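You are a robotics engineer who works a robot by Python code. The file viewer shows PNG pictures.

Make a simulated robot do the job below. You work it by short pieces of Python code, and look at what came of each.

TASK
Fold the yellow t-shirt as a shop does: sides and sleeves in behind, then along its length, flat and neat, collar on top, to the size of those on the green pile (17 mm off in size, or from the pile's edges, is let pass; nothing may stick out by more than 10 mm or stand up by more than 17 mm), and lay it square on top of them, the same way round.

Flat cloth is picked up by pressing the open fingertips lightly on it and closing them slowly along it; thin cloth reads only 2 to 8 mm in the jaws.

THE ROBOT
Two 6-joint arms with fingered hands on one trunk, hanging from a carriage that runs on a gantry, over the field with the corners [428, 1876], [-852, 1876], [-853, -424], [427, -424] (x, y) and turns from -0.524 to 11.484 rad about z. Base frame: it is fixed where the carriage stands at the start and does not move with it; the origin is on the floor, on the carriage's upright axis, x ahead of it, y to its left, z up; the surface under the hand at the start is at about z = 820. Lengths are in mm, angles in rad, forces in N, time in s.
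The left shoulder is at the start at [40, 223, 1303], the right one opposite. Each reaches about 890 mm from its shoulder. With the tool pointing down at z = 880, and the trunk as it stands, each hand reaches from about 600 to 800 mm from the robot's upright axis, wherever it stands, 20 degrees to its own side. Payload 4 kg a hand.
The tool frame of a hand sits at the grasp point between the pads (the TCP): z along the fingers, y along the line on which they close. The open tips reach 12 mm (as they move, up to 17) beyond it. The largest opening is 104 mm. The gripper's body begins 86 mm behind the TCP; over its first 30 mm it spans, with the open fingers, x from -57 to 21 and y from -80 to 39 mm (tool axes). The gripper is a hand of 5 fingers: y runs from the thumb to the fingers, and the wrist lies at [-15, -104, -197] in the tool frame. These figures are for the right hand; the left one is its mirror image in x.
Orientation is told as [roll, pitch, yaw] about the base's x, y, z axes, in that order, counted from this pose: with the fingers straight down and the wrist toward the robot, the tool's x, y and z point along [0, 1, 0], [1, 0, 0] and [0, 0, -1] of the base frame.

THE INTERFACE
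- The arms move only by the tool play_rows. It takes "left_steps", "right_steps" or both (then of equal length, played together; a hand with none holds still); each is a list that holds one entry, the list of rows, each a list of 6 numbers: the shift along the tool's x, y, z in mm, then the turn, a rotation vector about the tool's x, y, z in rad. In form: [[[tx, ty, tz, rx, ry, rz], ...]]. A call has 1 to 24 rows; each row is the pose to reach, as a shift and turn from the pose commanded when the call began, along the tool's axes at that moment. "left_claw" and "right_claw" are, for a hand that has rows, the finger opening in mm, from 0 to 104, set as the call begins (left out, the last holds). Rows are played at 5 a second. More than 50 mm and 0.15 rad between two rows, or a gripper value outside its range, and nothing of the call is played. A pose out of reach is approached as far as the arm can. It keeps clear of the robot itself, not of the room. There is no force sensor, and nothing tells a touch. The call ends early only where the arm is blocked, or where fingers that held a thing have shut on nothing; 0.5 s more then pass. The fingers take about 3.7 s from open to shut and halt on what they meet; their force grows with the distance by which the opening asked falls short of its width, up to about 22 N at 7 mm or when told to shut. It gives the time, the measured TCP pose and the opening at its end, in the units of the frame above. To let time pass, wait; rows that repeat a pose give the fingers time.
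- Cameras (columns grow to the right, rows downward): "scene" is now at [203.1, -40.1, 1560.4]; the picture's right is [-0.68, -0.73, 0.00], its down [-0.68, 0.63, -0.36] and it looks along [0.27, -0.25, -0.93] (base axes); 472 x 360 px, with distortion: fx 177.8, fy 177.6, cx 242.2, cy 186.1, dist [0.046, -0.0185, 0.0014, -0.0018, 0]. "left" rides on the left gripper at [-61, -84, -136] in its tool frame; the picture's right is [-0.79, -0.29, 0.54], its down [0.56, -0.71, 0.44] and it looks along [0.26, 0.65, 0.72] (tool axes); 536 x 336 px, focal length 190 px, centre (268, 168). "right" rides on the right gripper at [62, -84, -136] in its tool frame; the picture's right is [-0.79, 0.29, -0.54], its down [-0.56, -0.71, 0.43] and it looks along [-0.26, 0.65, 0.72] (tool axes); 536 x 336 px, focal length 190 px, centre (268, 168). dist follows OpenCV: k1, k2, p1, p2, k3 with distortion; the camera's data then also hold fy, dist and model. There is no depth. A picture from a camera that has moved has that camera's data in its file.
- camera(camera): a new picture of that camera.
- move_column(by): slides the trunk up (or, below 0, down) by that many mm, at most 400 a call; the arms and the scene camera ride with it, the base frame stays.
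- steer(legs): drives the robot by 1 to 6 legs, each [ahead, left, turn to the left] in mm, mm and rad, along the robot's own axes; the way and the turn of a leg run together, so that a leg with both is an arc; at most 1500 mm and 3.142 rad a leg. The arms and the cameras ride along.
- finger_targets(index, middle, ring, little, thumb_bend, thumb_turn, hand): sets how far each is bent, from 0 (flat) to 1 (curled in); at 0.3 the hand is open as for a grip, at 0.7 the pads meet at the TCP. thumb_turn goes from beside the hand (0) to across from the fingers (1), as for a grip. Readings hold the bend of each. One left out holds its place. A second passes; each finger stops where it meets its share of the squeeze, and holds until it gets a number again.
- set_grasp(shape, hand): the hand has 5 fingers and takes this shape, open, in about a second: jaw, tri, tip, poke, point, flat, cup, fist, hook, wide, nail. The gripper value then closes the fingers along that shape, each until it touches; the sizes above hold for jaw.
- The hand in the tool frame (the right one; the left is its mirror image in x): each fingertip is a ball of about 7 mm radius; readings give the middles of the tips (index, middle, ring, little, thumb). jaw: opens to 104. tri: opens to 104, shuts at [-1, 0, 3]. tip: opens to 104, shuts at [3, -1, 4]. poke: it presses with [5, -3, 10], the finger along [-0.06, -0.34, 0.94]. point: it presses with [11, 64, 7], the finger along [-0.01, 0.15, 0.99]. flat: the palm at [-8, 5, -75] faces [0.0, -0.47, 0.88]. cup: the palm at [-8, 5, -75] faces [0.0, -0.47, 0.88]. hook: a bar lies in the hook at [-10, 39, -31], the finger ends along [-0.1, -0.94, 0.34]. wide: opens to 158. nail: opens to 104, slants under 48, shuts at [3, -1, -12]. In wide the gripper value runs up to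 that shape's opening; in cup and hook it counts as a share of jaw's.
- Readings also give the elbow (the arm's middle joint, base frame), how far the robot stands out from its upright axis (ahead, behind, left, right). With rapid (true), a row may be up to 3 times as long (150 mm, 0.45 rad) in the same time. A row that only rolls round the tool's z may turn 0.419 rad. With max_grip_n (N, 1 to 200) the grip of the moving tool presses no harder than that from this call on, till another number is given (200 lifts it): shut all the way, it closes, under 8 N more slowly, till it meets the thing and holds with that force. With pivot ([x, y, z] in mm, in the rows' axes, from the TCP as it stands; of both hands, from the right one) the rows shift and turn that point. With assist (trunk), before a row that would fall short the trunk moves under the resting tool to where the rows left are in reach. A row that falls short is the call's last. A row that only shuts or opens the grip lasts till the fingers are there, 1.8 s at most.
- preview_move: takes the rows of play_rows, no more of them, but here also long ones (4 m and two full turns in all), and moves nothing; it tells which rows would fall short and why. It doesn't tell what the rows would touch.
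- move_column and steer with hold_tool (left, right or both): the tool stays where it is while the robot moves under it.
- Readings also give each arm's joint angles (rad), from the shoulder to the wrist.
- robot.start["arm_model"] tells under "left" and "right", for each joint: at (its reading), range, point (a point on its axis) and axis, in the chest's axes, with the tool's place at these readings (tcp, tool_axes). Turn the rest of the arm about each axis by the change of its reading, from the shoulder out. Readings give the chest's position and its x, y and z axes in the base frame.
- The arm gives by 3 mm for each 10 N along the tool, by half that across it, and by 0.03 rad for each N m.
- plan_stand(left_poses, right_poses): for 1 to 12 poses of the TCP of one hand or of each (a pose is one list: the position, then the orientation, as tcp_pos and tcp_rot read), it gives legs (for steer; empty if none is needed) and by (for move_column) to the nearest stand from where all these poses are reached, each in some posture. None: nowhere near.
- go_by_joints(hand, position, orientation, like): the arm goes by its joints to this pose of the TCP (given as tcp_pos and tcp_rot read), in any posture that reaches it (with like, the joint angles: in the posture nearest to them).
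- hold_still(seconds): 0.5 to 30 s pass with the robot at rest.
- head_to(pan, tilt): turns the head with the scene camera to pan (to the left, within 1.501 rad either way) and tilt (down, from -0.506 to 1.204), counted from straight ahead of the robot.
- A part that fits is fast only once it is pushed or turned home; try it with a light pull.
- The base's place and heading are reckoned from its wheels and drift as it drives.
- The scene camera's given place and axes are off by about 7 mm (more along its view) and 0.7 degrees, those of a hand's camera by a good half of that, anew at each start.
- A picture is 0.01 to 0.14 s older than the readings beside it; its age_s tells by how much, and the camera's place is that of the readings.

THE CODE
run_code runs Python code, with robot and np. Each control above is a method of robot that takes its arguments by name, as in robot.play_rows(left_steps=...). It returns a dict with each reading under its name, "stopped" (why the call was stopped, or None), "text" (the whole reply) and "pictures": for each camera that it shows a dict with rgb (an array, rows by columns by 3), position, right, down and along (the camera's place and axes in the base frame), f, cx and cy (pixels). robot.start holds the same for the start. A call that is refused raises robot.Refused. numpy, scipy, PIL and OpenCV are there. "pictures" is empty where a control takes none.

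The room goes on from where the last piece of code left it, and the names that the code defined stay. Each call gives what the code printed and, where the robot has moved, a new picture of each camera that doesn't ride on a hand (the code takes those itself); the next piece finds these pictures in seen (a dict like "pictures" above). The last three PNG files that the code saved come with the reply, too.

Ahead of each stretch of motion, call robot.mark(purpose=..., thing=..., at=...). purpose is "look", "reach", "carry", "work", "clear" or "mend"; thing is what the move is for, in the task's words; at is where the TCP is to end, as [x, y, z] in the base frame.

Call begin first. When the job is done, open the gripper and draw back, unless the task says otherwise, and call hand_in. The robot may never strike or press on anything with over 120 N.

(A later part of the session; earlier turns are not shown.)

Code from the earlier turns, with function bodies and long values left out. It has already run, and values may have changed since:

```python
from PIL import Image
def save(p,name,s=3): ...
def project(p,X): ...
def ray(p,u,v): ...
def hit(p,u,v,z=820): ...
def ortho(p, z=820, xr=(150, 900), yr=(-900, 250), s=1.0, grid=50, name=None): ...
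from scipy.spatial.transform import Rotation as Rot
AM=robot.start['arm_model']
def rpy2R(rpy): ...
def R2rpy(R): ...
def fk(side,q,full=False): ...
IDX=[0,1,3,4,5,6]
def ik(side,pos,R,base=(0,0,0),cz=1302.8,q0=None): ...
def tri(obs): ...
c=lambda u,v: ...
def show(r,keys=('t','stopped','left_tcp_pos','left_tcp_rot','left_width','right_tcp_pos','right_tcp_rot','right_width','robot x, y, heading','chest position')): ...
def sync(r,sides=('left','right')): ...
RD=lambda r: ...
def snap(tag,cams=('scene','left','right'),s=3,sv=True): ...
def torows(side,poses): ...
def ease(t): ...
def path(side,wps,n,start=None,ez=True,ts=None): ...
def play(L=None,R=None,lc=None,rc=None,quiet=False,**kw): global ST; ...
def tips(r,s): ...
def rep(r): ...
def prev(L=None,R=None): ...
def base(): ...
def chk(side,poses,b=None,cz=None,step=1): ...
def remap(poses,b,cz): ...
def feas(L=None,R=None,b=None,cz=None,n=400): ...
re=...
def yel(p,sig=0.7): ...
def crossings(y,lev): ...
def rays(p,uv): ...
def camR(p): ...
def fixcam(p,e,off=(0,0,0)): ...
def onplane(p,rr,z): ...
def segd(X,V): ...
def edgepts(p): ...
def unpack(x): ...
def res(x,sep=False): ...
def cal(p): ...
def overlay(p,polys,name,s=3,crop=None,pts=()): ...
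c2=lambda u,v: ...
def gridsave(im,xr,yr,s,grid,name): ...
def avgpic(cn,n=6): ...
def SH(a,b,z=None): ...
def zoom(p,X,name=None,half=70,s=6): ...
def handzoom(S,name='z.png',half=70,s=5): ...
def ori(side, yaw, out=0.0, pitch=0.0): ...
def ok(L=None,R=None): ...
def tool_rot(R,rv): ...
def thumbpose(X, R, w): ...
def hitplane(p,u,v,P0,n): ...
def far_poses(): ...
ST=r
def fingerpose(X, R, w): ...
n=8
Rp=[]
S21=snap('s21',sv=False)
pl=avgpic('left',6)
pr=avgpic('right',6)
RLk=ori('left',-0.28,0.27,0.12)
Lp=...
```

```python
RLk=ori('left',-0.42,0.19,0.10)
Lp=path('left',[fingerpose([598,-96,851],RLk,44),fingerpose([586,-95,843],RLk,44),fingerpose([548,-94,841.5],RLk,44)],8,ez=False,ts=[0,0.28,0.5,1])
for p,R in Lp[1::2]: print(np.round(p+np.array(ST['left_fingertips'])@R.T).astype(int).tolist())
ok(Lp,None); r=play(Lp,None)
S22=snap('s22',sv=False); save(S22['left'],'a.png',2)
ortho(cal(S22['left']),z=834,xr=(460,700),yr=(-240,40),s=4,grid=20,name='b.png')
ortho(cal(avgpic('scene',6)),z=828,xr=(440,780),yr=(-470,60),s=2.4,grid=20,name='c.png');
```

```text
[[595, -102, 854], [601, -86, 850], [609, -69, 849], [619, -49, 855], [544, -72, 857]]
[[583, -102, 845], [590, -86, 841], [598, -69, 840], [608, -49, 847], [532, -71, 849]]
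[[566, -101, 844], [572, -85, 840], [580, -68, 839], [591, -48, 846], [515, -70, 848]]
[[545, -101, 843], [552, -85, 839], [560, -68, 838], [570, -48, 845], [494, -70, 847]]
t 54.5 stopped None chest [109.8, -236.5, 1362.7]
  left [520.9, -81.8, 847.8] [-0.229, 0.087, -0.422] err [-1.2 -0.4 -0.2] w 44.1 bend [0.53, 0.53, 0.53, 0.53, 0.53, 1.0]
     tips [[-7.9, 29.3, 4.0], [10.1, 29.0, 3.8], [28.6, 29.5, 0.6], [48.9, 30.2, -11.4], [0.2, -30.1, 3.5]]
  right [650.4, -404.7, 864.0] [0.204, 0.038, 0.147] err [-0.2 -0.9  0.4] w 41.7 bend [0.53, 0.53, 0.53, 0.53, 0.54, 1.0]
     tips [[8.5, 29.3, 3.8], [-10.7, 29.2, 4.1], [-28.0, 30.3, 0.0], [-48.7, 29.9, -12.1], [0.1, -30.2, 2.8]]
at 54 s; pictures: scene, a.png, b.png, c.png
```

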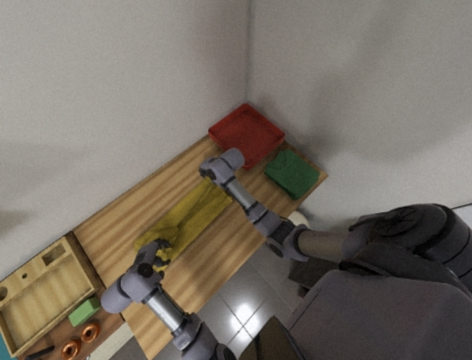

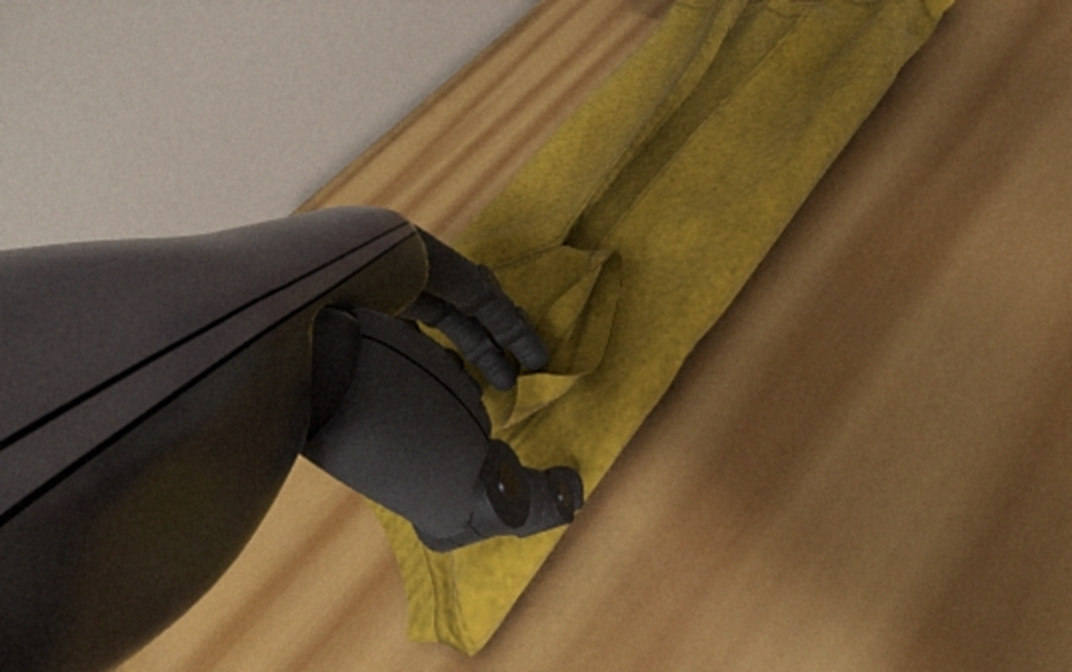

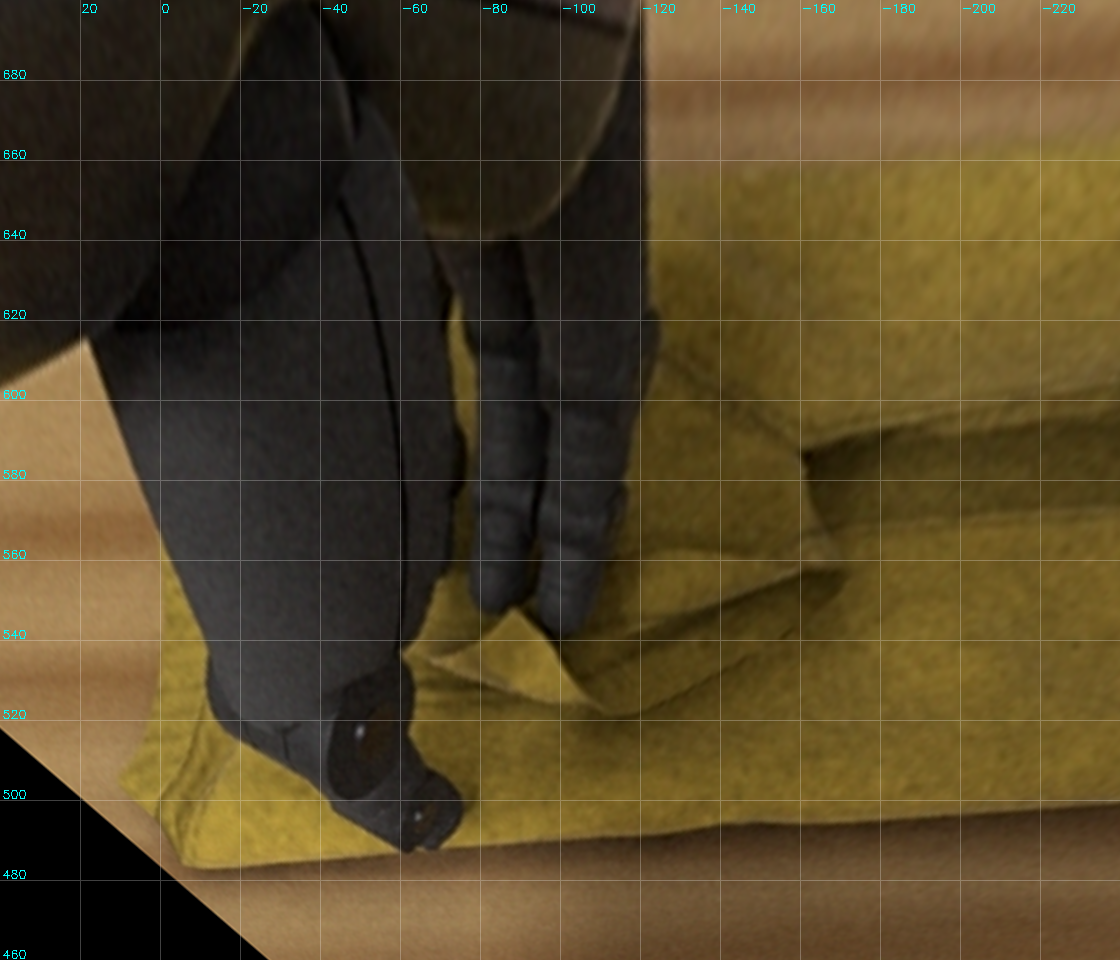

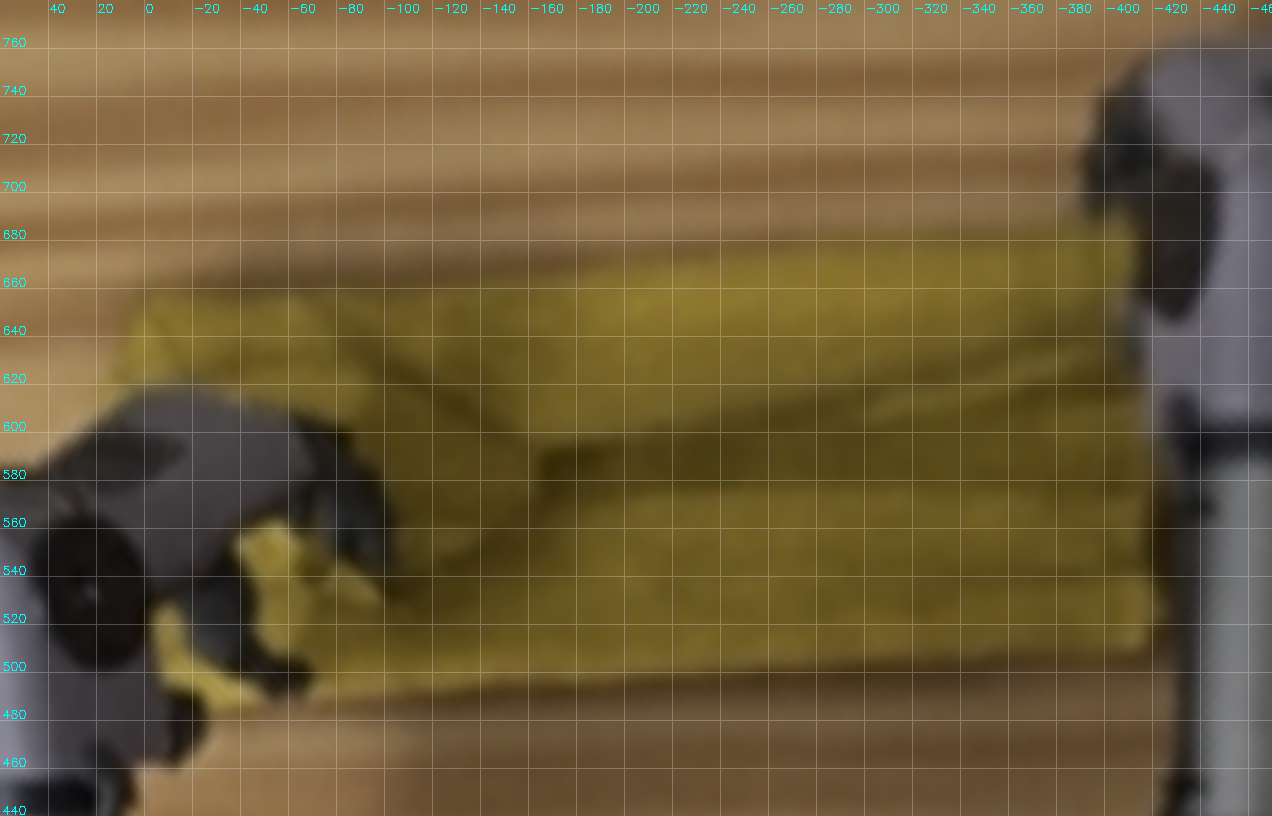

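```python
RLk2=ori('left',-0.5,0.25,0.10)
Lp=path('left',[fingerpose([525,-92,844],RLk,44),fingerpose([505,-88,852],RLk,44),fingerpose([492,-75,880],RLk2,44)],8,ez=False,ts=[0,0.35,0.68,1])
ok(Lp,None); r=play(Lp,None)
S23=snap('s23',sv=False); save(S23['left'],'a.png',2)
ortho(cal(S23['left']),z=834,xr=(460,700),yr=(-240,40),s=4,grid=20,name='b.png')
ortho(cal(avgpic('scene',6)),z=828,xr=(440,780),yr=(-470,60),s=2.4,grid=20,name='c.png');
```

```text
t 56.6 stopped None chest [109.7, -236.6, 1362.7]
  left [466.1, -60.9, 886.2] [-0.298, 0.091, -0.501] err [-1.2 -0.8 -0.2] w 44.1 bend [0.53, 0.53, 0.53, 0.53, 0.53, 1.0]
     tips [[-7.9, 29.3, 4.0], [10.1, 29.0, 3.8], [28.6, 29.5, 0.6], [48.9, 30.2, -11.4], [0.2, -30.1, 3.5]]
  right [650.5, -405.1, 864.1] [0.204, 0.038, 0.147] err [-0.1 -1.3  0.5] w 41.7 bend [0.53, 0.53, 0.53, 0.53, 0.54, 1.0]
     tips [[8.5, 29.3, 3.8], [-10.7, 29.2, 4.1], [-28.0, 30.3, 0.0], [-48.7, 29.9, -12.1], [0.1, -30.2, 2.8]]
at 57 s; pictures: scene, a.png, b.png, c.png
```

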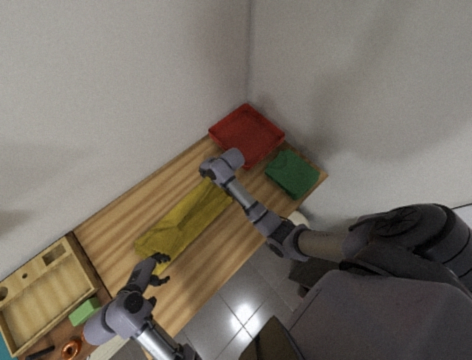

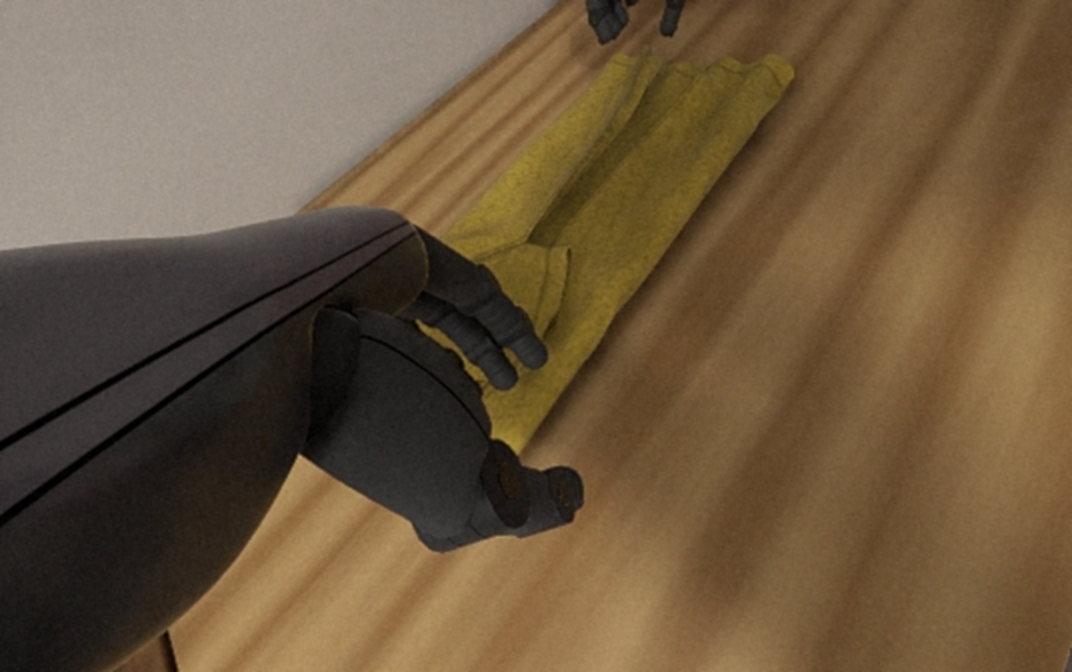

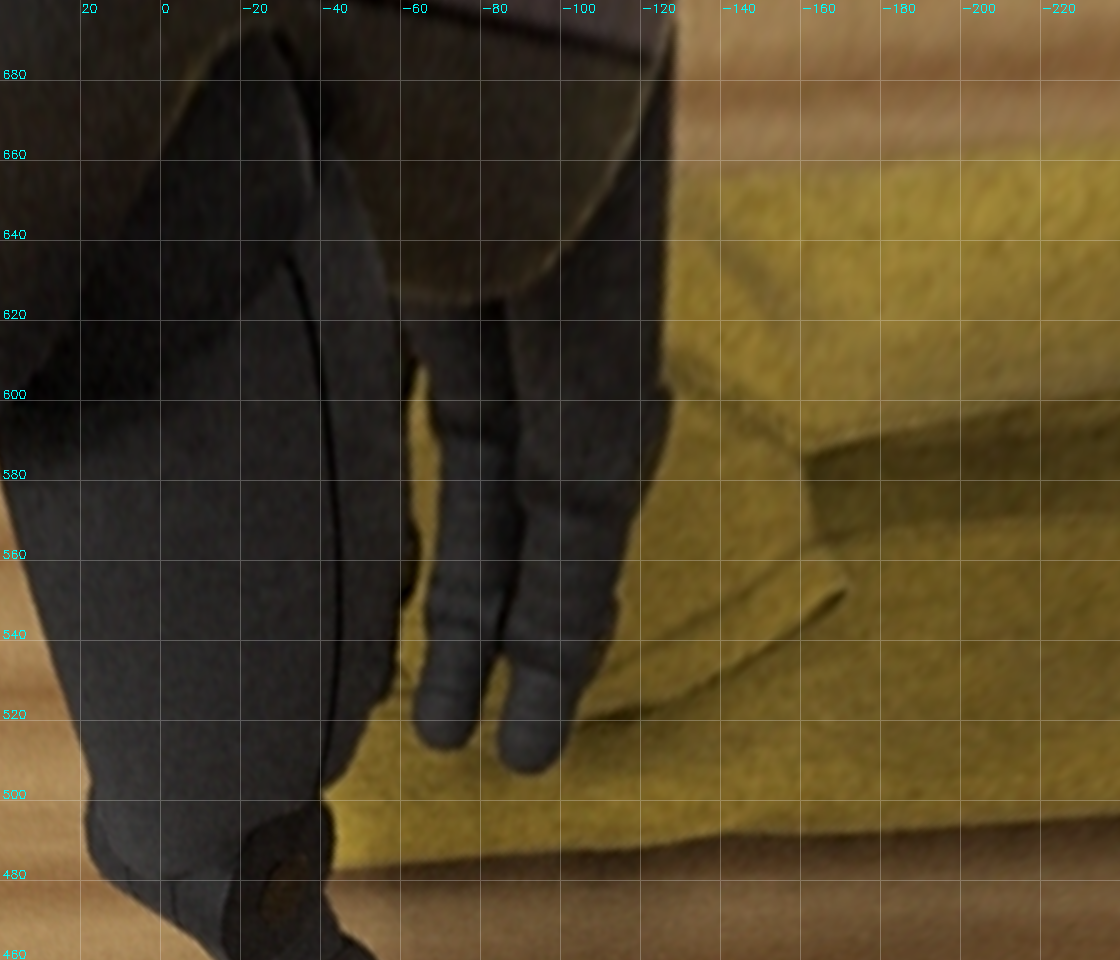

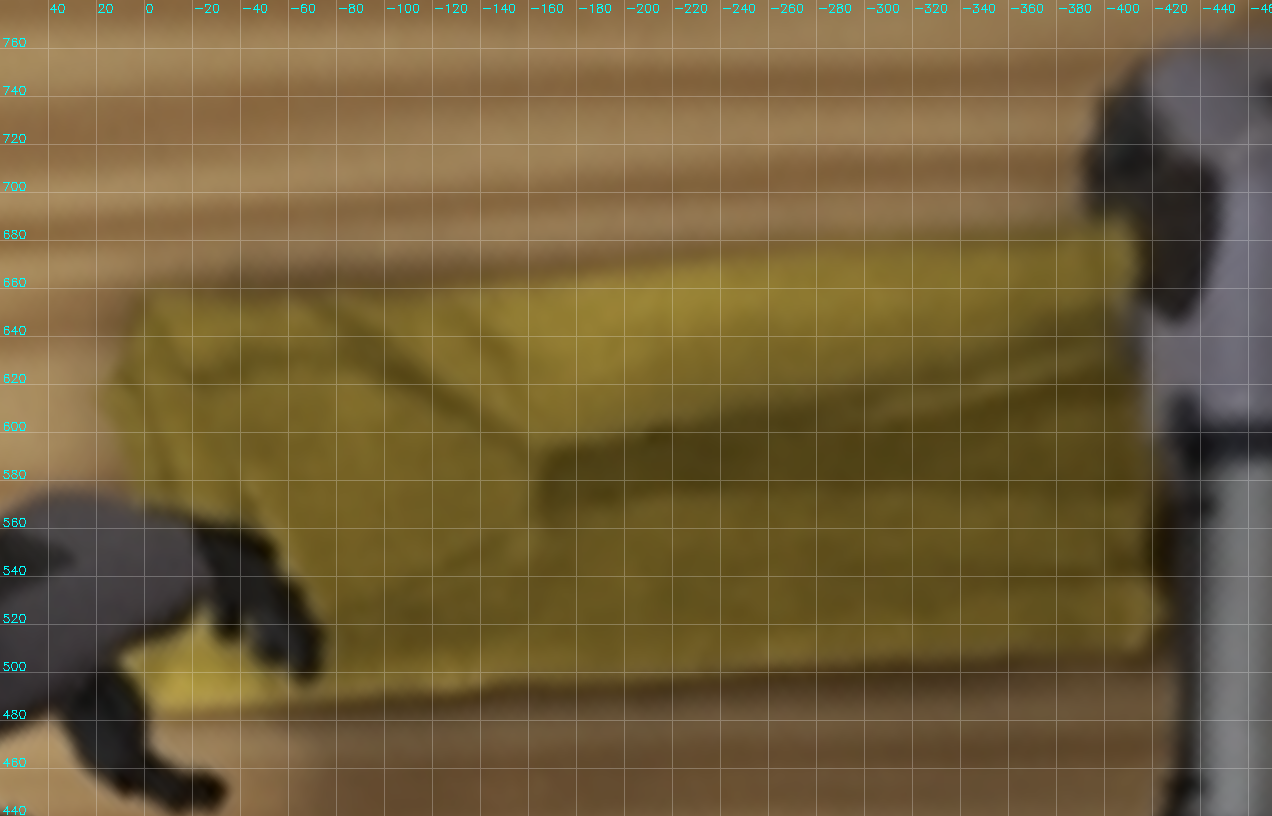

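```python
b=base(); cz=ST['chest position'][2]
def w_from_q(side,q,b=None,cz=None):
    b=b or base(); cz=cz or ST['chest position'][2]
    T,RT=fk(side,q); Rb=Rot.from_euler('z',b[2]).as_matrix()
    return (Rb@T+[b[0],b[1],cz],Rb@RT)
for q1 in (0.2,0.35,0.45,0.55,0.65,0.8):
  out=[]
  for q4 in (0.8,1.3):
    q2s=np.linspace(-0.10,-0.40,16)
    poses=[w_from_q('right',[q1,q2,0,q4,0.2,-1.2,-0.3]) for q2 in q2s]
    txt=feas(None,poses,n=300); m=re.search(r'row (\d+)',txt)
    out.append((q4,round(q2s[int(m.group(1))-2],2) if m else 'all', txt[txt.find('('):][8:50] if m else ''))
  print(q1,out)
```

```text
0.2 [(0.8, np.float64(-0.2), "the arm would meet the robot's body; short"), (1.3, np.float64(-0.2), "the arm would meet the robot's body; short")]
0.35 [(0.8, np.float64(-0.2), "the arm would meet the robot's body; short"), (1.3, np.float64(-0.2), "the arm would meet the robot's body; short")]
0.45 [(0.8, np.float64(-0.24), "the arm would meet the robot's body; short"), (1.3, np.float64(-0.24), "the arm would meet the robot's body; short")]
0.55 [(0.8, np.float64(-0.28), " the arm would meet the robot's body; shor"), (1.3, np.float64(-0.28), " the arm would meet the robot's body; shor")]
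0.65 [(0.8, np.float64(-0.32), " the arm would meet the robot's body; shor"), (1.3, np.float64(-0.32), " the arm would meet the robot's body; shor")]
0.8 [(0.8, np.float64(-0.36), " the arm would meet the robot's body; shor"), (1.3, np.float64(-0.36), " the arm would meet the robot's body; shor")]
at 57 s; pictures: scene
```

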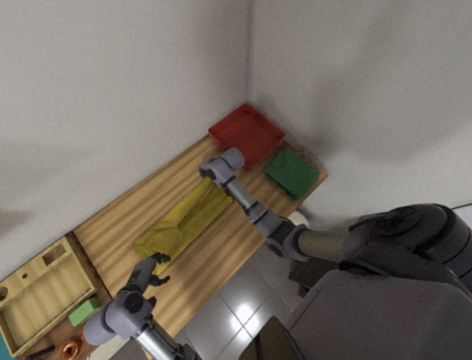

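```python
for s in('left','right'): AM[s]['range'][1][0]=-0.40
def q2min(q1): return np.interp(q1,[0.35,0.45,0.55,0.65,0.8],[-0.19,-0.23,-0.27,-0.31,-0.35])
def margin(side,p,R,b,cz,q0=None):
    q,e,m=ik(side,p,R,b,cz,q0 if q0 is not None else [0.6,-0.2,0,1.1,0.2,-1.3,-0.3])
    return min(q[1]-q2min(q[0]),(q[3]-0.3)*0.3,(q[5]+1.98)*0.5)-e*0.02,q
def oriw(side,yaw,out=0.,roll=0.,tilt=0.):
    # world yaw, outward lean, tilt toward the thumb side, then roll about base x
    sg=-1 if side=='left' else 1
    return Rot.from_euler('x',roll).as_matrix()@rpy2R([0,0,yaw])@Rot.from_rotvec([-tilt,0,0]).as_matrix()@Rot.from_rotvec([0,sg*out,0]).as_matrix()
print(np.round(oriw('left',0,0.3)-ori('left',0,0.3),3).max(), np.round(oriw('left',0,0,0,0.3)@[0,0,-100]))
H=-0.524; fw=np.array([np.cos(H),np.sin(H)]); lf=np.array([-np.sin(H),np.cos(H)])
def plan(bxy,cz,steer,yL,lL,yR,lR,rl,rr):
    Ls=[([642,-15,832],oriw('left',yL,lL),0),([645,-70,972],oriw('left',yL,lL,rl*0.3),0),([665,-70-steer,972],oriw('left',yL,lL,rl*0.3),1),([670,-420,855],oriw('left',yL,lL,rl),1)]
    Rs=[([497,-20,832],oriw('right',yR,lR),0),([500,-75,972],oriw('right',yR,lR,rr*0.5),0),([520,-75-steer,972],oriw('right',yR,lR,rr*0.5),1),([525,-425,855],oriw('right',yR,lR,rr),1)]
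    out=[]
    for side,S in(('left',Ls),('right',Rs)):
        for i,(p,R,k) in enumerate(S):
            if i==2: continue
            b=(bxy[0]+20*k,bxy[1]-steer*k,H); out.append(margin(side,p,R,b,cz)[0])
    return np.array(out)
import itertools,time
t0=time.time(); best=[]
for cz in (1240,1300,1363):
    for ah in (560,600,640):
        for lat in (-10,25,60):
            bxy=np.array([570,-17])-ah*fw-lat*lf
            m=plan(bxy,cz,300,-0.9,0.25,0.3,0.2,0.0,0.4)
            best.append((round(m.min(),3),cz,ah,lat,np.round(bxy),np.round(m,2)))
best.sort(key=lambda x:-x[0])
for x in best[:10]: print(x)
print(time.time()-t0)
```

```text
0.0 [-30.   0.  96.]
(np.float64(-0.104), 1240, 600, -10, array([ 56., 292.]), array([ 0.01, -0.04, -0.1 , -0.09,  0.04,  0.19]))
(np.float64(-0.161), 1363, 560, 25, array([ 73., 242.]), array([ 0.04, -0.03, -0.16, -0.16,  0.04,  0.19]))
(np.float64(-0.177), 1240, 600, 25, array([ 38., 262.]), array([ 0.07,  0.02,  0.02, -0.18,  0.05,  0.2 ]))
(np.float64(-0.229), 1300, 560, 25, array([ 73., 242.]), array([ 0.01, -0.04, -0.  , -0.23,  0.05,  0.22]))
(np.float64(-0.255), 1300, 560, -10, array([ 90., 272.]), array([-0.06, -0.25, -0.05, -0.13,  0.07,  0.21]))
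(np.float64(-0.281), 1300, 600, 25, array([ 38., 262.]), array([ 0.09,  0.03, -0.28, -0.15,  0.11,  0.19]))
(np.float64(-0.324), 1300, 600, 60, array([ 20., 231.]), array([ 0.15,  0.09, -0.16, -0.32,  0.04,  0.19]))
(np.float64(-0.324), 1363, 560, -10, array([ 90., 272.]), array([-0.01, -0.11, -0.32, -0.08,  0.14,  0.18]))
(np.float64(-0.325), 1363, 560, 60, array([ 55., 211.]), array([ 0.1 ,  0.03, -0.03, -0.32, -0.05,  0.19]))
(np.float64(-0.339), 1240, 560, -10, array([ 90., 272.]), array([-0.08, -0.34, -0.25, -0.17,  0.01,  0.16]))
1.9823951721191406
at 57 s; pictures: none, as the robot has not moved
```

```python
from scipy.optimize import minimize, differential_evolution
# fast IK margin via analytic-free Gauss-Newton
def fk_fast(side,q):
    m=AM[side]; R=np.eye(3); t=np.zeros(3); ax_=[];pt_=[]
    for i in IDX:
        a=m['_ax'][i]; p=m['_pt'][i]; ax_.append(R@a); pt_.append(R@p+t)
        th=q[i]-m['at'][i]; K=m['_K'][i]; Ri=np.eye(3)+np.sin(th)*K+(1-np.cos(th))*m['_K2'][i]
        t=t+R@(p-Ri@p); R=R@Ri
    return R@m['_tcp']+t,R@m['_ta'],np.array(ax_),np.array(pt_)
for s in('left','right'):
    m=AM[s]; m['_ax']=[np.array(a)/max(np.linalg.norm(a),1e-9) for a in m['axis']]; m['_pt']=[np.array(p,float) for p in m['point']]
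    m['_K']=[np.array([[0,-a[2],a[1]],[a[2],0,-a[0]],[-a[1],a[0],0]]) for a in m['_ax']]; m['_K2']=[K@K for K in m['_K']]
    m['_tcp']=np.array(m['tcp']); u,_,vt=np.linalg.svd(np.array(m['tool_axes']).T); m['_ta']=u@vt
def ikf(side,pos,R,b,cz,q0=None,it=14):
    ch,sh=np.cos(b[2]),np.sin(b[2]); Rb=np.array([[ch,-sh,0],[sh,ch,0],[0,0,1]])
    pc=Rb.T@(np.asarray(pos,float)-[b[0],b[1],cz]); Rc=Rb.T@R
    q=np.array([0.6,-0.2,0,1.1,0.2,-1.3,-0.3] if q0 is None else q0,float)
    for k in range(it):
        T,RT,A,Pt=fk_fast(side,q); D=Rc@RT.T
        e=np.r_[pc-T,100*np.array([D[2,1]-D[1,2],D[0,2]-D[2,0],D[1,0]-D[0,1]])]
        if np.linalg.norm(e)<0.05: break
        J=np.vstack([np.cross(A,T-Pt).T,200*A.T])
        dq=np.linalg.solve(J.T@J+25*np.eye(6),J.T@e); dq*=min(1,0.5/np.abs(dq).max())
        q[IDX]+=dq; q[3]=max(q[3],0.2)
    return q,np.linalg.norm(e),(Rb@Pt.T).T+[b[0],b[1],cz]
def margin(side,p,R,b,cz,q0=None):
    q,e,_=ikf(side,p,R,b,cz,q0)
    return min(q[1]-q2min(q[0]),(q[3]-0.35)*0.25,(q[5]+1.98)*0.4)-e*0.003,q
def plan2(x,verbose=False):
    bx0,by0,cz,sx,st,yL,lL,yR,lR,rl,rr,lL2=x
    Ls=[([642,-15,832],oriw('left',yL,lL),0),([645,-65,970],oriw('left',yL,lL2,rl*0.3),0),([670,-420,855],oriw('left',yL,lL2,rl),1)]
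    Rs=[([497,-20,832],oriw('right',yR,lR),0),([500,-70,970],oriw('right',yR,lR,rr*0.4),0),([525,-425,855],oriw('right',yR,lR,rr),1)]
    out=[]
    for side,S in(('left',Ls),('right',Rs)):
        for p,R,k in S:
            m,q=margin(side,p,R,(bx0+sx*k,by0-st*k,H),cz); out.append(m)
            if verbose: print(side,p,np.round(q,2),round(m,2))
    return np.array(out)
t0=time.time()
def cost(x):
    m=plan2(x); return -min(m.min(),0.05)-0.02*x[9]-0.01*x[10]+0.02*(x[6]+x[8])+0.0003*abs(x[4]-300)
bds=[(-20,120),(200,340),(1200,1400),(0,40),(290,340),(-1.2,-0.5),(0,0.3),(0,0.7),(0,0.3),(-0.3,0.5),(0.2,0.7),(0,0.5)]
res_=differential_evolution(cost,bds,maxiter=25,popsize=6,seed=1,polish=False,x0=[56,292,1240,20,300,-0.9,0.25,0.3,0.2,0,0.4,0.25])
print(np.round(res_.x,2),res_.fun,time.time()-t0); plan2(res_.x,True)
```

```text
[ -12.88  281.24 1228.12   36.45  330.43   -0.83    0.16    0.57    0.27   -0.21    0.28    0.21] -0.030876365318574336 7.405914783477783
left [642, -15, 832] [ 0.86 -0.24  0.    0.82  0.09 -1.07 -0.14] 0.11
left [645, -65, 970] [ 1.05 -0.28  0.    0.85  0.15 -1.25 -0.03] 0.07
left [670, -420, 855] [ 0.96 -0.26  0.    0.64  0.31 -0.86 -0.16] 0.07
right [497, -20, 832] [ 0.74 -0.28  0.    1.08  0.45 -1.61 -0.77] 0.06
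right [500, -70, 970] [ 0.95 -0.15  0.    1.14  0.71 -1.84 -0.57] 0.05
right [525, -425, 855] [ 0.99 -0.04  0.    0.65  0.91 -1.6  -0.87] 0.07
at 57 s; pictures: none, as the robot has not moved
```

```python
H=-0.52
def plan2(x,verbose=False):
    bx0,by0,cz,sx,st,yL,yR,rl,rr,lL2,lR2=x
    Ls=[([646,-14,832],oriw('left',yL,0.1,0,-0.03),0),([648,-62,965],oriw('left',yL,lL2,rl*0.3),0),([672,-412,855],oriw('left',yL,lL2,rl),1)]
    Rs=[([503,-11,832],oriw('right',yR,0.1,0,0.12),0),([505,-60,965],oriw('right',yR,lR2,rr*0.4),0),([529,-418,855],oriw('right',yR,lR2,rr),1)]
    out=[]
    for side,S in(('left',Ls),('right',Rs)):
        for p,R,k in S:
            m,q=margin(side,p,R,(bx0+sx*k,by0-st*k,H),cz); out.append(m)
            if verbose: print(side,p,np.round(q,2),round(m,2))
    return np.array(out)
def cost(x):
    m=plan2(x); return -min(m.min(),0.04)*3-0.03*x[7]-0.03*x[8]+0.02*(x[6]-x[5])+0.0002*abs(x[4]-305)
bds=[(-60,120),(200,360),(1180,1380),(15,35),(290,335),(-1.1,-0.5),(0.1,0.7),(-0.2,0.6),(0.1,0.7),(0,0.4),(0,0.3)]
res_=differential_evolution(cost,bds,maxiter=60,popsize=7,seed=2,polish=False,x0=[-13,281,1228,25,320,-0.83,0.57,0,0.3,0.2,0.15])
X2=res_.x; print(np.round(X2,2),res_.fun); plan2(X2,True)
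bx0,by0,czf,sx,st,yL,yR,rl,rr,lL2,lR2=X2
L=[([646,-14,900],oriw('left',yL,0.1,0,-0.03)),([646,-14,832],oriw('left',yL,0.1,0,-0.03)),([648,-62,965],oriw('left',yL,lL2,rl*0.3))]
R=[([503,-11,900],oriw('right',yR,0.1,0,0.12)),([503,-11,832],oriw('right',yR,0.1,0,0.12)),([505,-60,965],oriw('right',yR,lR2,rr*0.4))]
L2=remap([([672,-412,855],oriw('left',yL,lL2,rl))],(bx0+sx,by0-st,H),czf); R2=remap([([529,-418,855],oriw('right',yR,lR2,rr))],(bx0+sx,by0-st,H),czf)
print(feas(remap(L,(bx0,by0,H),czf)+L2,remap(R,(bx0,by0,H),czf)+R2))
```

```text
[ -16.24  298.79 1216.32   31.84  332.63   -0.6     0.66   -0.14    0.66    0.32    0.11] -0.10498943636814408
left [646, -14, 832] [ 0.92 -0.31  0.    0.67 -0.2  -1.    0.2 ] 0.04
left [648, -62, 965] [ 1.07 -0.3   0.    0.81  0.05 -1.17  0.25] 0.05
left [672, -412, 855] [ 1.   -0.29  0.    0.57  0.16 -0.8   0.18] 0.05
right [503, -11, 832] [ 0.68 -0.27  0.    1.22  0.48 -1.57 -0.93] 0.05
right [505, -60, 965] [ 0.96 -0.11  0.    1.12  0.81 -1.81 -0.68] 0.07
right [529, -418, 855] [ 0.86  0.05  0.    0.86  1.22 -1.65 -0.83] 0.05
left hand would fall short: row 1, 2, 3, 4 (row 1: the arm would meet the robot's body; short by 298.0 mm and 0.332 rad; another posture of the arm reaches the last pose; with assist the robot looks for a place from which the rows are in reach) | right hand would fall short: row 4 (row 4: the arm is stretched; short by 30.0 mm and 0.105 rad; the last pose is in reach with the trunk moved by -100.0 mm; with assist the robot looks for a place from which the rows are in reach)
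at 57 s; pictures: scene
```

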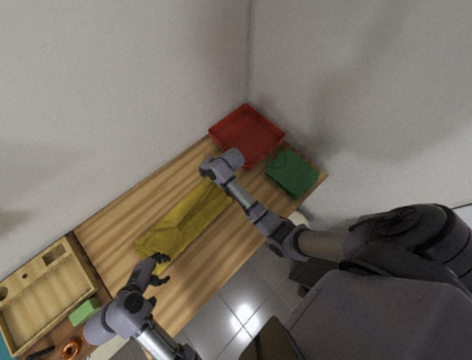

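```python
def rel2w(a,l,z,b,cz0=None):
    return np.array([b[0]+a*np.cos(b[2])-l*np.sin(b[2]),b[1]+a*np.sin(b[2])+l*np.cos(b[2]),z])
viaL=([760,-60,1060],ori('left',-0.2,0.15,0)); viaR=([720,-400,1040],ori('right',0.6,0.1,0))
print(feas([viaL]+remap(L,(bx0,by0,H),czf)+L2,None))
for rr_ in (0.3,0.45,0.55,0.66):
    R2=remap([([529,-418,855],oriw('right',yR,lR2,rr_))],(bx0+sx,by0-st,H),czf)
    print(rr_,feas(None,[viaR]+remap(R,(bx0,by0,H),czf)+R2), np.round(ik('right',R2[0][0],R2[0][1],base(),1362.7,ST['right_joint angles'])[0],2))
```

```text
every row is in reach
0.3 every row is in reach [ 0.95 -0.05  0.    0.78  0.86 -1.6  -0.94]
0.45 every row is in reach [ 1.14 -0.    0.    0.35  1.02 -1.52 -1.1 ]
0.55 right hand would fall short: row 5 (row 5: the arm is stretched; short by 17.0 mm and 0.035 rad; the last pose is in reach with the trunk moved by -50.0 mm; with assist the robot looks for a place from which the rows are in reach) [ 1.12  0.02  0.    0.36  1.1  -1.54 -1.08]
0.66 right hand would fall short: row 5 (row 5: the arm is stretched; short by 31.0 mm and 0.105 rad; the last pose is in reach with the trunk moved by -100.0 mm; with assist the robot looks for a place from which the rows are in reach) [ 1.09  0.04  0.    0.37  1.2  -1.55 -1.07]
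at 57 s; pictures: scene
```

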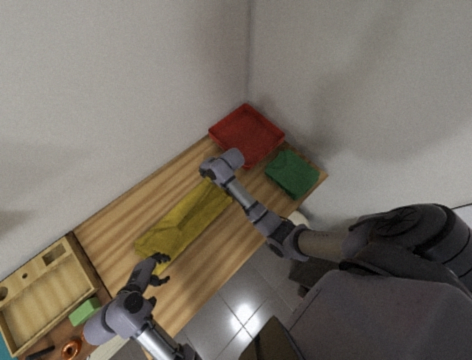

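```python
def margin(side,p,R,b,cz,q0=None):
    q,e,_=ikf(side,p,R,b,cz,q0,it=25)
    return min(q[1]-q2min(q[0]),(q[3]-0.4)*0.2,(q[5]+1.98)*0.4)-e*0.03,q
def cost(x):
    m=plan2(x); return -min(m.min(),0.05)*3-0.03*x[7]-0.03*x[8]+0.02*(x[6]-x[5])+0.0002*abs(x[4]-305)
bds=[(-60,120),(200,360),(1180,1380),(15,45),(290,345),(-1.1,-0.5),(0.1,0.7),(-0.2,0.6),(0.1,0.7),(0,0.4),(0,0.3)]
res_=differential_evolution(cost,bds,maxiter=70,popsize=7,seed=2,polish=False,x0=[-13,290,1220,32,335,-0.7,0.62,0,0.3,0.25,0.1])
X2=res_.x; print(np.round(X2,2),res_.fun); plan2(X2,True)
bx0,by0,czf,sx,st,yL,yR,rl,rr,lL2,lR2=X2
L=[([646,-14,900],oriw('left',yL,0.1,0,-0.03)),([646,-14,832],oriw('left',yL,0.1,0,-0.03)),([648,-62,965],oriw('left',yL,lL2,rl*0.3))]
R=[([503,-11,900],oriw('right',yR,0.1,0,0.12)),([503,-11,832],oriw('right',yR,0.1,0,0.12)),([505,-60,965],oriw('right',yR,lR2,rr*0.4))]
L2=remap([([672,-412,855],oriw('left',yL,lL2,rl))],(bx0+sx,by0-st,H),czf); R2=remap([([529,-418,855],oriw('right',yR,lR2,rr))],(bx0+sx,by0-st,H),czf)
print(feas([viaL]+remap(L,(bx0,by0,H),czf)+L2,[viaR]+remap(R,(bx0,by0,H),czf)+R2))
print([np.round(p) for p,_ in remap(L+R,(bx0,by0,H),czf)])
```

```text
[ -13.74  302.13 1210.06   44.75  343.8    -0.76    0.66   -0.15    0.62    0.34    0.01] -0.12810444736964172
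left [646, -14, 832] [ 0.95 -0.29  0.    0.67 -0.07 -1.03  0.  ] 0.05
left [648, -62, 965] [ 1.14 -0.27  0.    0.72  0.22 -1.19  0.08] 0.06
left [672, -412, 855] [ 0.95 -0.26  0.    0.71  0.32 -0.94 -0.03] 0.06
right [503, -11, 832] [ 0.68 -0.27  0.    1.25  0.49 -1.59 -0.92] 0.05
right [505, -60, 965] [ 0.92 -0.14  0.    1.25  0.72 -1.82 -0.7 ] 0.07
right [529, -418, 855] [ 0.9   0.03  0.    0.78  1.14 -1.62 -0.92] 0.08
every row is in reach
[array([ 839., -183., 1053.]), array([ 839., -183.,  985.]), array([ 864., -224., 1118.]), array([ 713., -252., 1053.]), array([ 713., -252.,  985.]), array([ 739., -293., 1118.])]
at 57 s; pictures: scene
```

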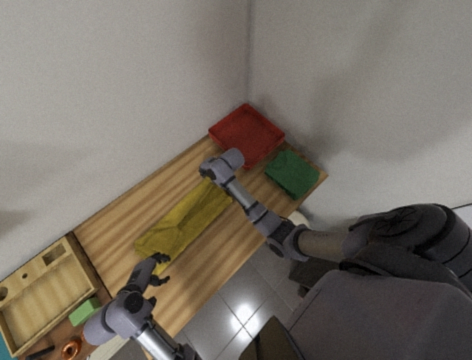

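```python
robot.mark(purpose='reach',thing='yellow t-shirt (both shoulder corners)',at=[646,-14,890])
Lp=path('left',[([520,-40,960],ori('left',-0.45,0.2,0.05)),([735,-90,1065],ori('left',-0.25,0.12,0))],10)
Rp=path('right',[([665,-385,950],ori('right',0.5,0.15,0)),([690,-315,1060],oriw('right',1.0,0.1,0,0.1))],10)
ok(Lp,Rp); r=play(Lp,Rp,lc=38,rc=38)
S24=snap('s24',sv=False)
def leg_to(bt):
    b=base(); D=np.array([bt[0]-b[0],bt[1]-b[1]]); th=bt[2]-b[2]
    a=b[2]+th/2; k=np.sinc(th/2/np.pi)
    return [float((D[0]*np.cos(a)+D[1]*np.sin(a))/k),float((-D[0]*np.sin(a)+D[1]*np.cos(a))/k),float(th)]
lg=leg_to((bx0,by0,H)); print(lg)
r=robot.steer(legs=[lg]); ST=r; sync(r); rep(r); print(base())
S25=snap('s25',sv=False); save(S24['left'],'a.png',2); save(S25['right'],'b.png',2); save(S25['scene'],'c.png',2)
```

```text
t 59.0 stopped None chest [109.6, -236.4, 1362.7]
  left [734.1, -91.2, 1064.3] [-0.12, 0.0, -0.25] err [-0.9 -1.2 -0.7] w 36.7 bend [0.55, 0.55, 0.55, 0.55, 0.56, 1.0]
     tips [[-8.8, 25.6, 3.6], [10.5, 26.3, 3.6], [28.2, 27.1, 0.0], [49.1, 26.4, -12.1], [-0.7, -26.7, 2.9]]
  right [690.1, -315.8, 1060.5] [0.1, -0.101, 1.004] err [ 0.1 -0.8  0.5] w 37.8 bend [0.55, 0.55, 0.55, 0.55, 0.55, 1.0]
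     tips [[7.6, 26.4, 4.5], [-10.2, 26.0, 4.3], [-28.0, 26.8, -0.2], [-49.1, 27.0, -12.1], [0.3, -26.2, 2.7]]
[-260.3617766759684, 494.03289143467055, -0.519]
t 62.4 stopped None chest [-18.4, 300.4, 1362.7]
  left [596.7, 119.1, 1064.5] [-0.12, -0.003, -0.766] err [0. 0. 0.] w 36.7 bend [0.55, 0.55, 0.55, 0.55, 0.56, 1.0]
     tips [[-8.8, 25.6, 3.6], [10.5, 26.3, 3.6], [28.2, 27.1, 0.0], [49.1, 26.4, -12.1], [-0.7, -26.7, 2.9]]
  right [447.4, -55.2, 1060.5] [0.1, -0.101, 0.485] err [0. 0. 0.] w 37.8 bend [0.55, 0.55, 0.55, 0.55, 0.55, 1.0]
     tips [[7.6, 26.4, 4.5], [-10.2, 26.0, 4.3], [-28.0, 26.8, -0.2], [-49.1, 27.0, -12.1], [0.3, -26.2, 2.7]]
(-21.0, 297.8, -0.514)
at 62 s; pictures: scene, a.png, b.png, c.png
```

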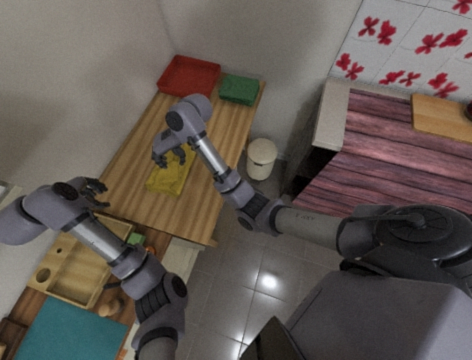

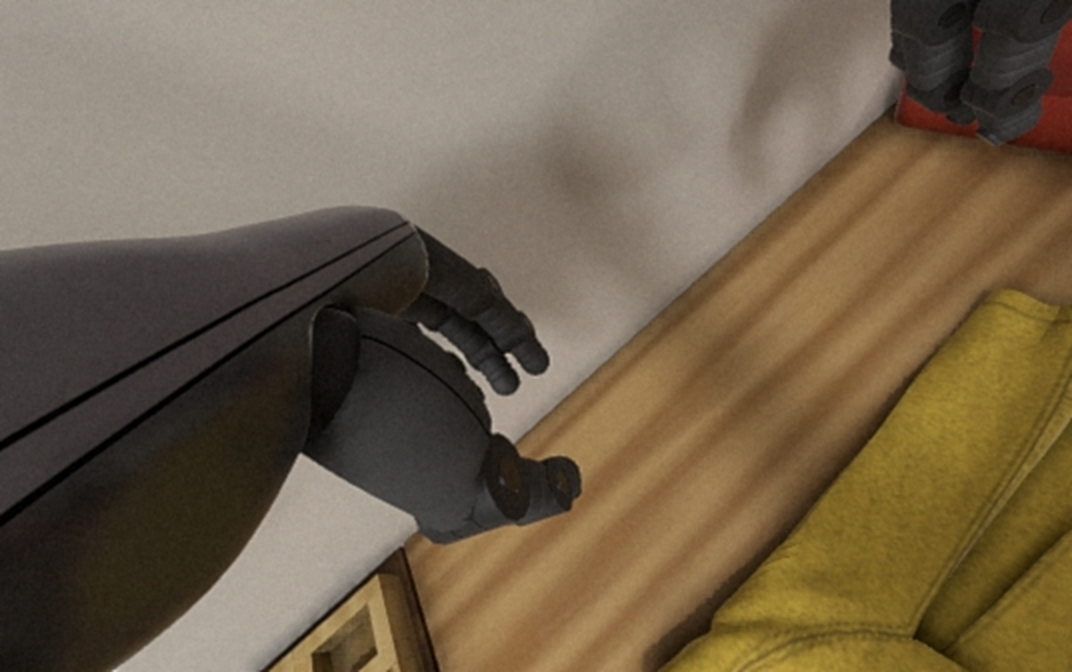

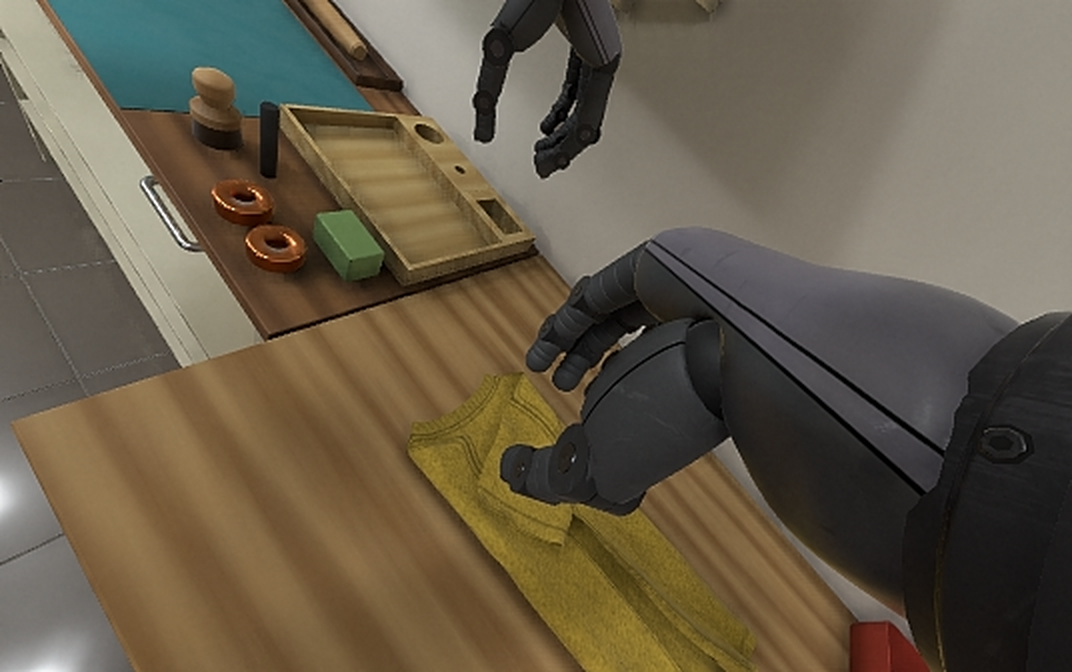

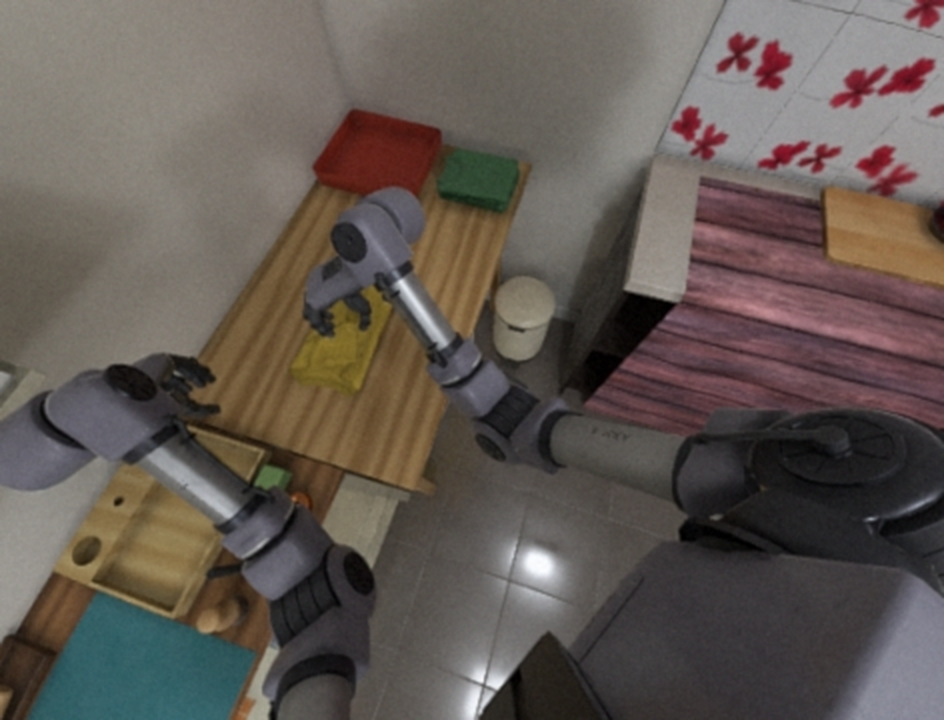

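```python
r=robot.move_column(by=-152); ST=r; sync(r); rep(r)
S26=snap('s26',sv=False)
RL=oriw('left',-0.76,0.1,0,-0.03); RR=oriw('right',0.66,0.1,0,0.12)
Lp=path('left',[([646,-8,872],RL)],6); Rp=path('right',[([500,-12,872],RR)],6)
ok(Lp,Rp); r=play(Lp,Rp)
pl=avgpic('left',4); pr=avgpic('right',4); psn=avgpic('scene',6)
ortho(cal(pl),z=828,xr=(460,700),yr=(-160,80),s=4,grid=20,name='a.png')
ortho(cal(pr),z=828,xr=(440,680),yr=(-160,80),s=4,grid=20,name='b.png')
ortho(cal(S26['scene']),z=828,xr=(440,780),yr=(-470,60),s=2.4,grid=20,name='c.png');
```

```text
t 64.8 stopped None chest [-18.3, 300.7, 1210.3]
  left [596.8, 119.3, 912.7] [-0.12, -0.003, -0.766] err [0. 0. 0.] w 36.7 bend [0.55, 0.55, 0.55, 0.55, 0.56, 1.0]
     tips [[-8.8, 25.6, 3.6], [10.5, 26.3, 3.6], [28.2, 27.1, 0.0], [49.1, 26.4, -12.1], [-0.7, -26.7, 2.9]]
  right [447.6, -55.1, 909.4] [0.1, -0.101, 0.485] err [0. 0. 0.] w 37.8 bend [0.55, 0.55, 0.55, 0.55, 0.55, 1.0]
     tips [[7.6, 26.4, 4.5], [-10.2, 26.0, 4.3], [-28.0, 26.8, -0.2], [-49.1, 27.0, -12.1], [0.3, -26.2, 2.7]]
t 67.2 stopped None chest [-18.3, 300.7, 1210.2]
  left [646.8, -8.2, 872.3] [-0.099, 0.03, -0.761] err [ 0.8 -0.2  0.3] w 36.7 bend [0.55, 0.55, 0.55, 0.55, 0.56, 1.0]
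     tips [[-8.8, 25.6, 3.6], [10.5, 26.3, 3.6], [28.2, 27.1, 0.0], [49.1, 26.4, -12.1], [-0.7, -26.7, 2.9]]
  right [500.0, -12.2, 871.3] [0.098, -0.117, 0.658] err [ 0.  -0.2 -0.7] w 37.8 bend [0.55, 0.55, 0.55, 0.55, 0.55, 1.0]
     tips [[7.6, 26.4, 4.5], [-10.2, 26.0, 4.3], [-28.0, 26.8, -0.2], [-49.1, 27.0, -12.1], [0.3, -26.2, 2.7]]
at 67 s; pictures: scene, a.png, b.png, c.png
```

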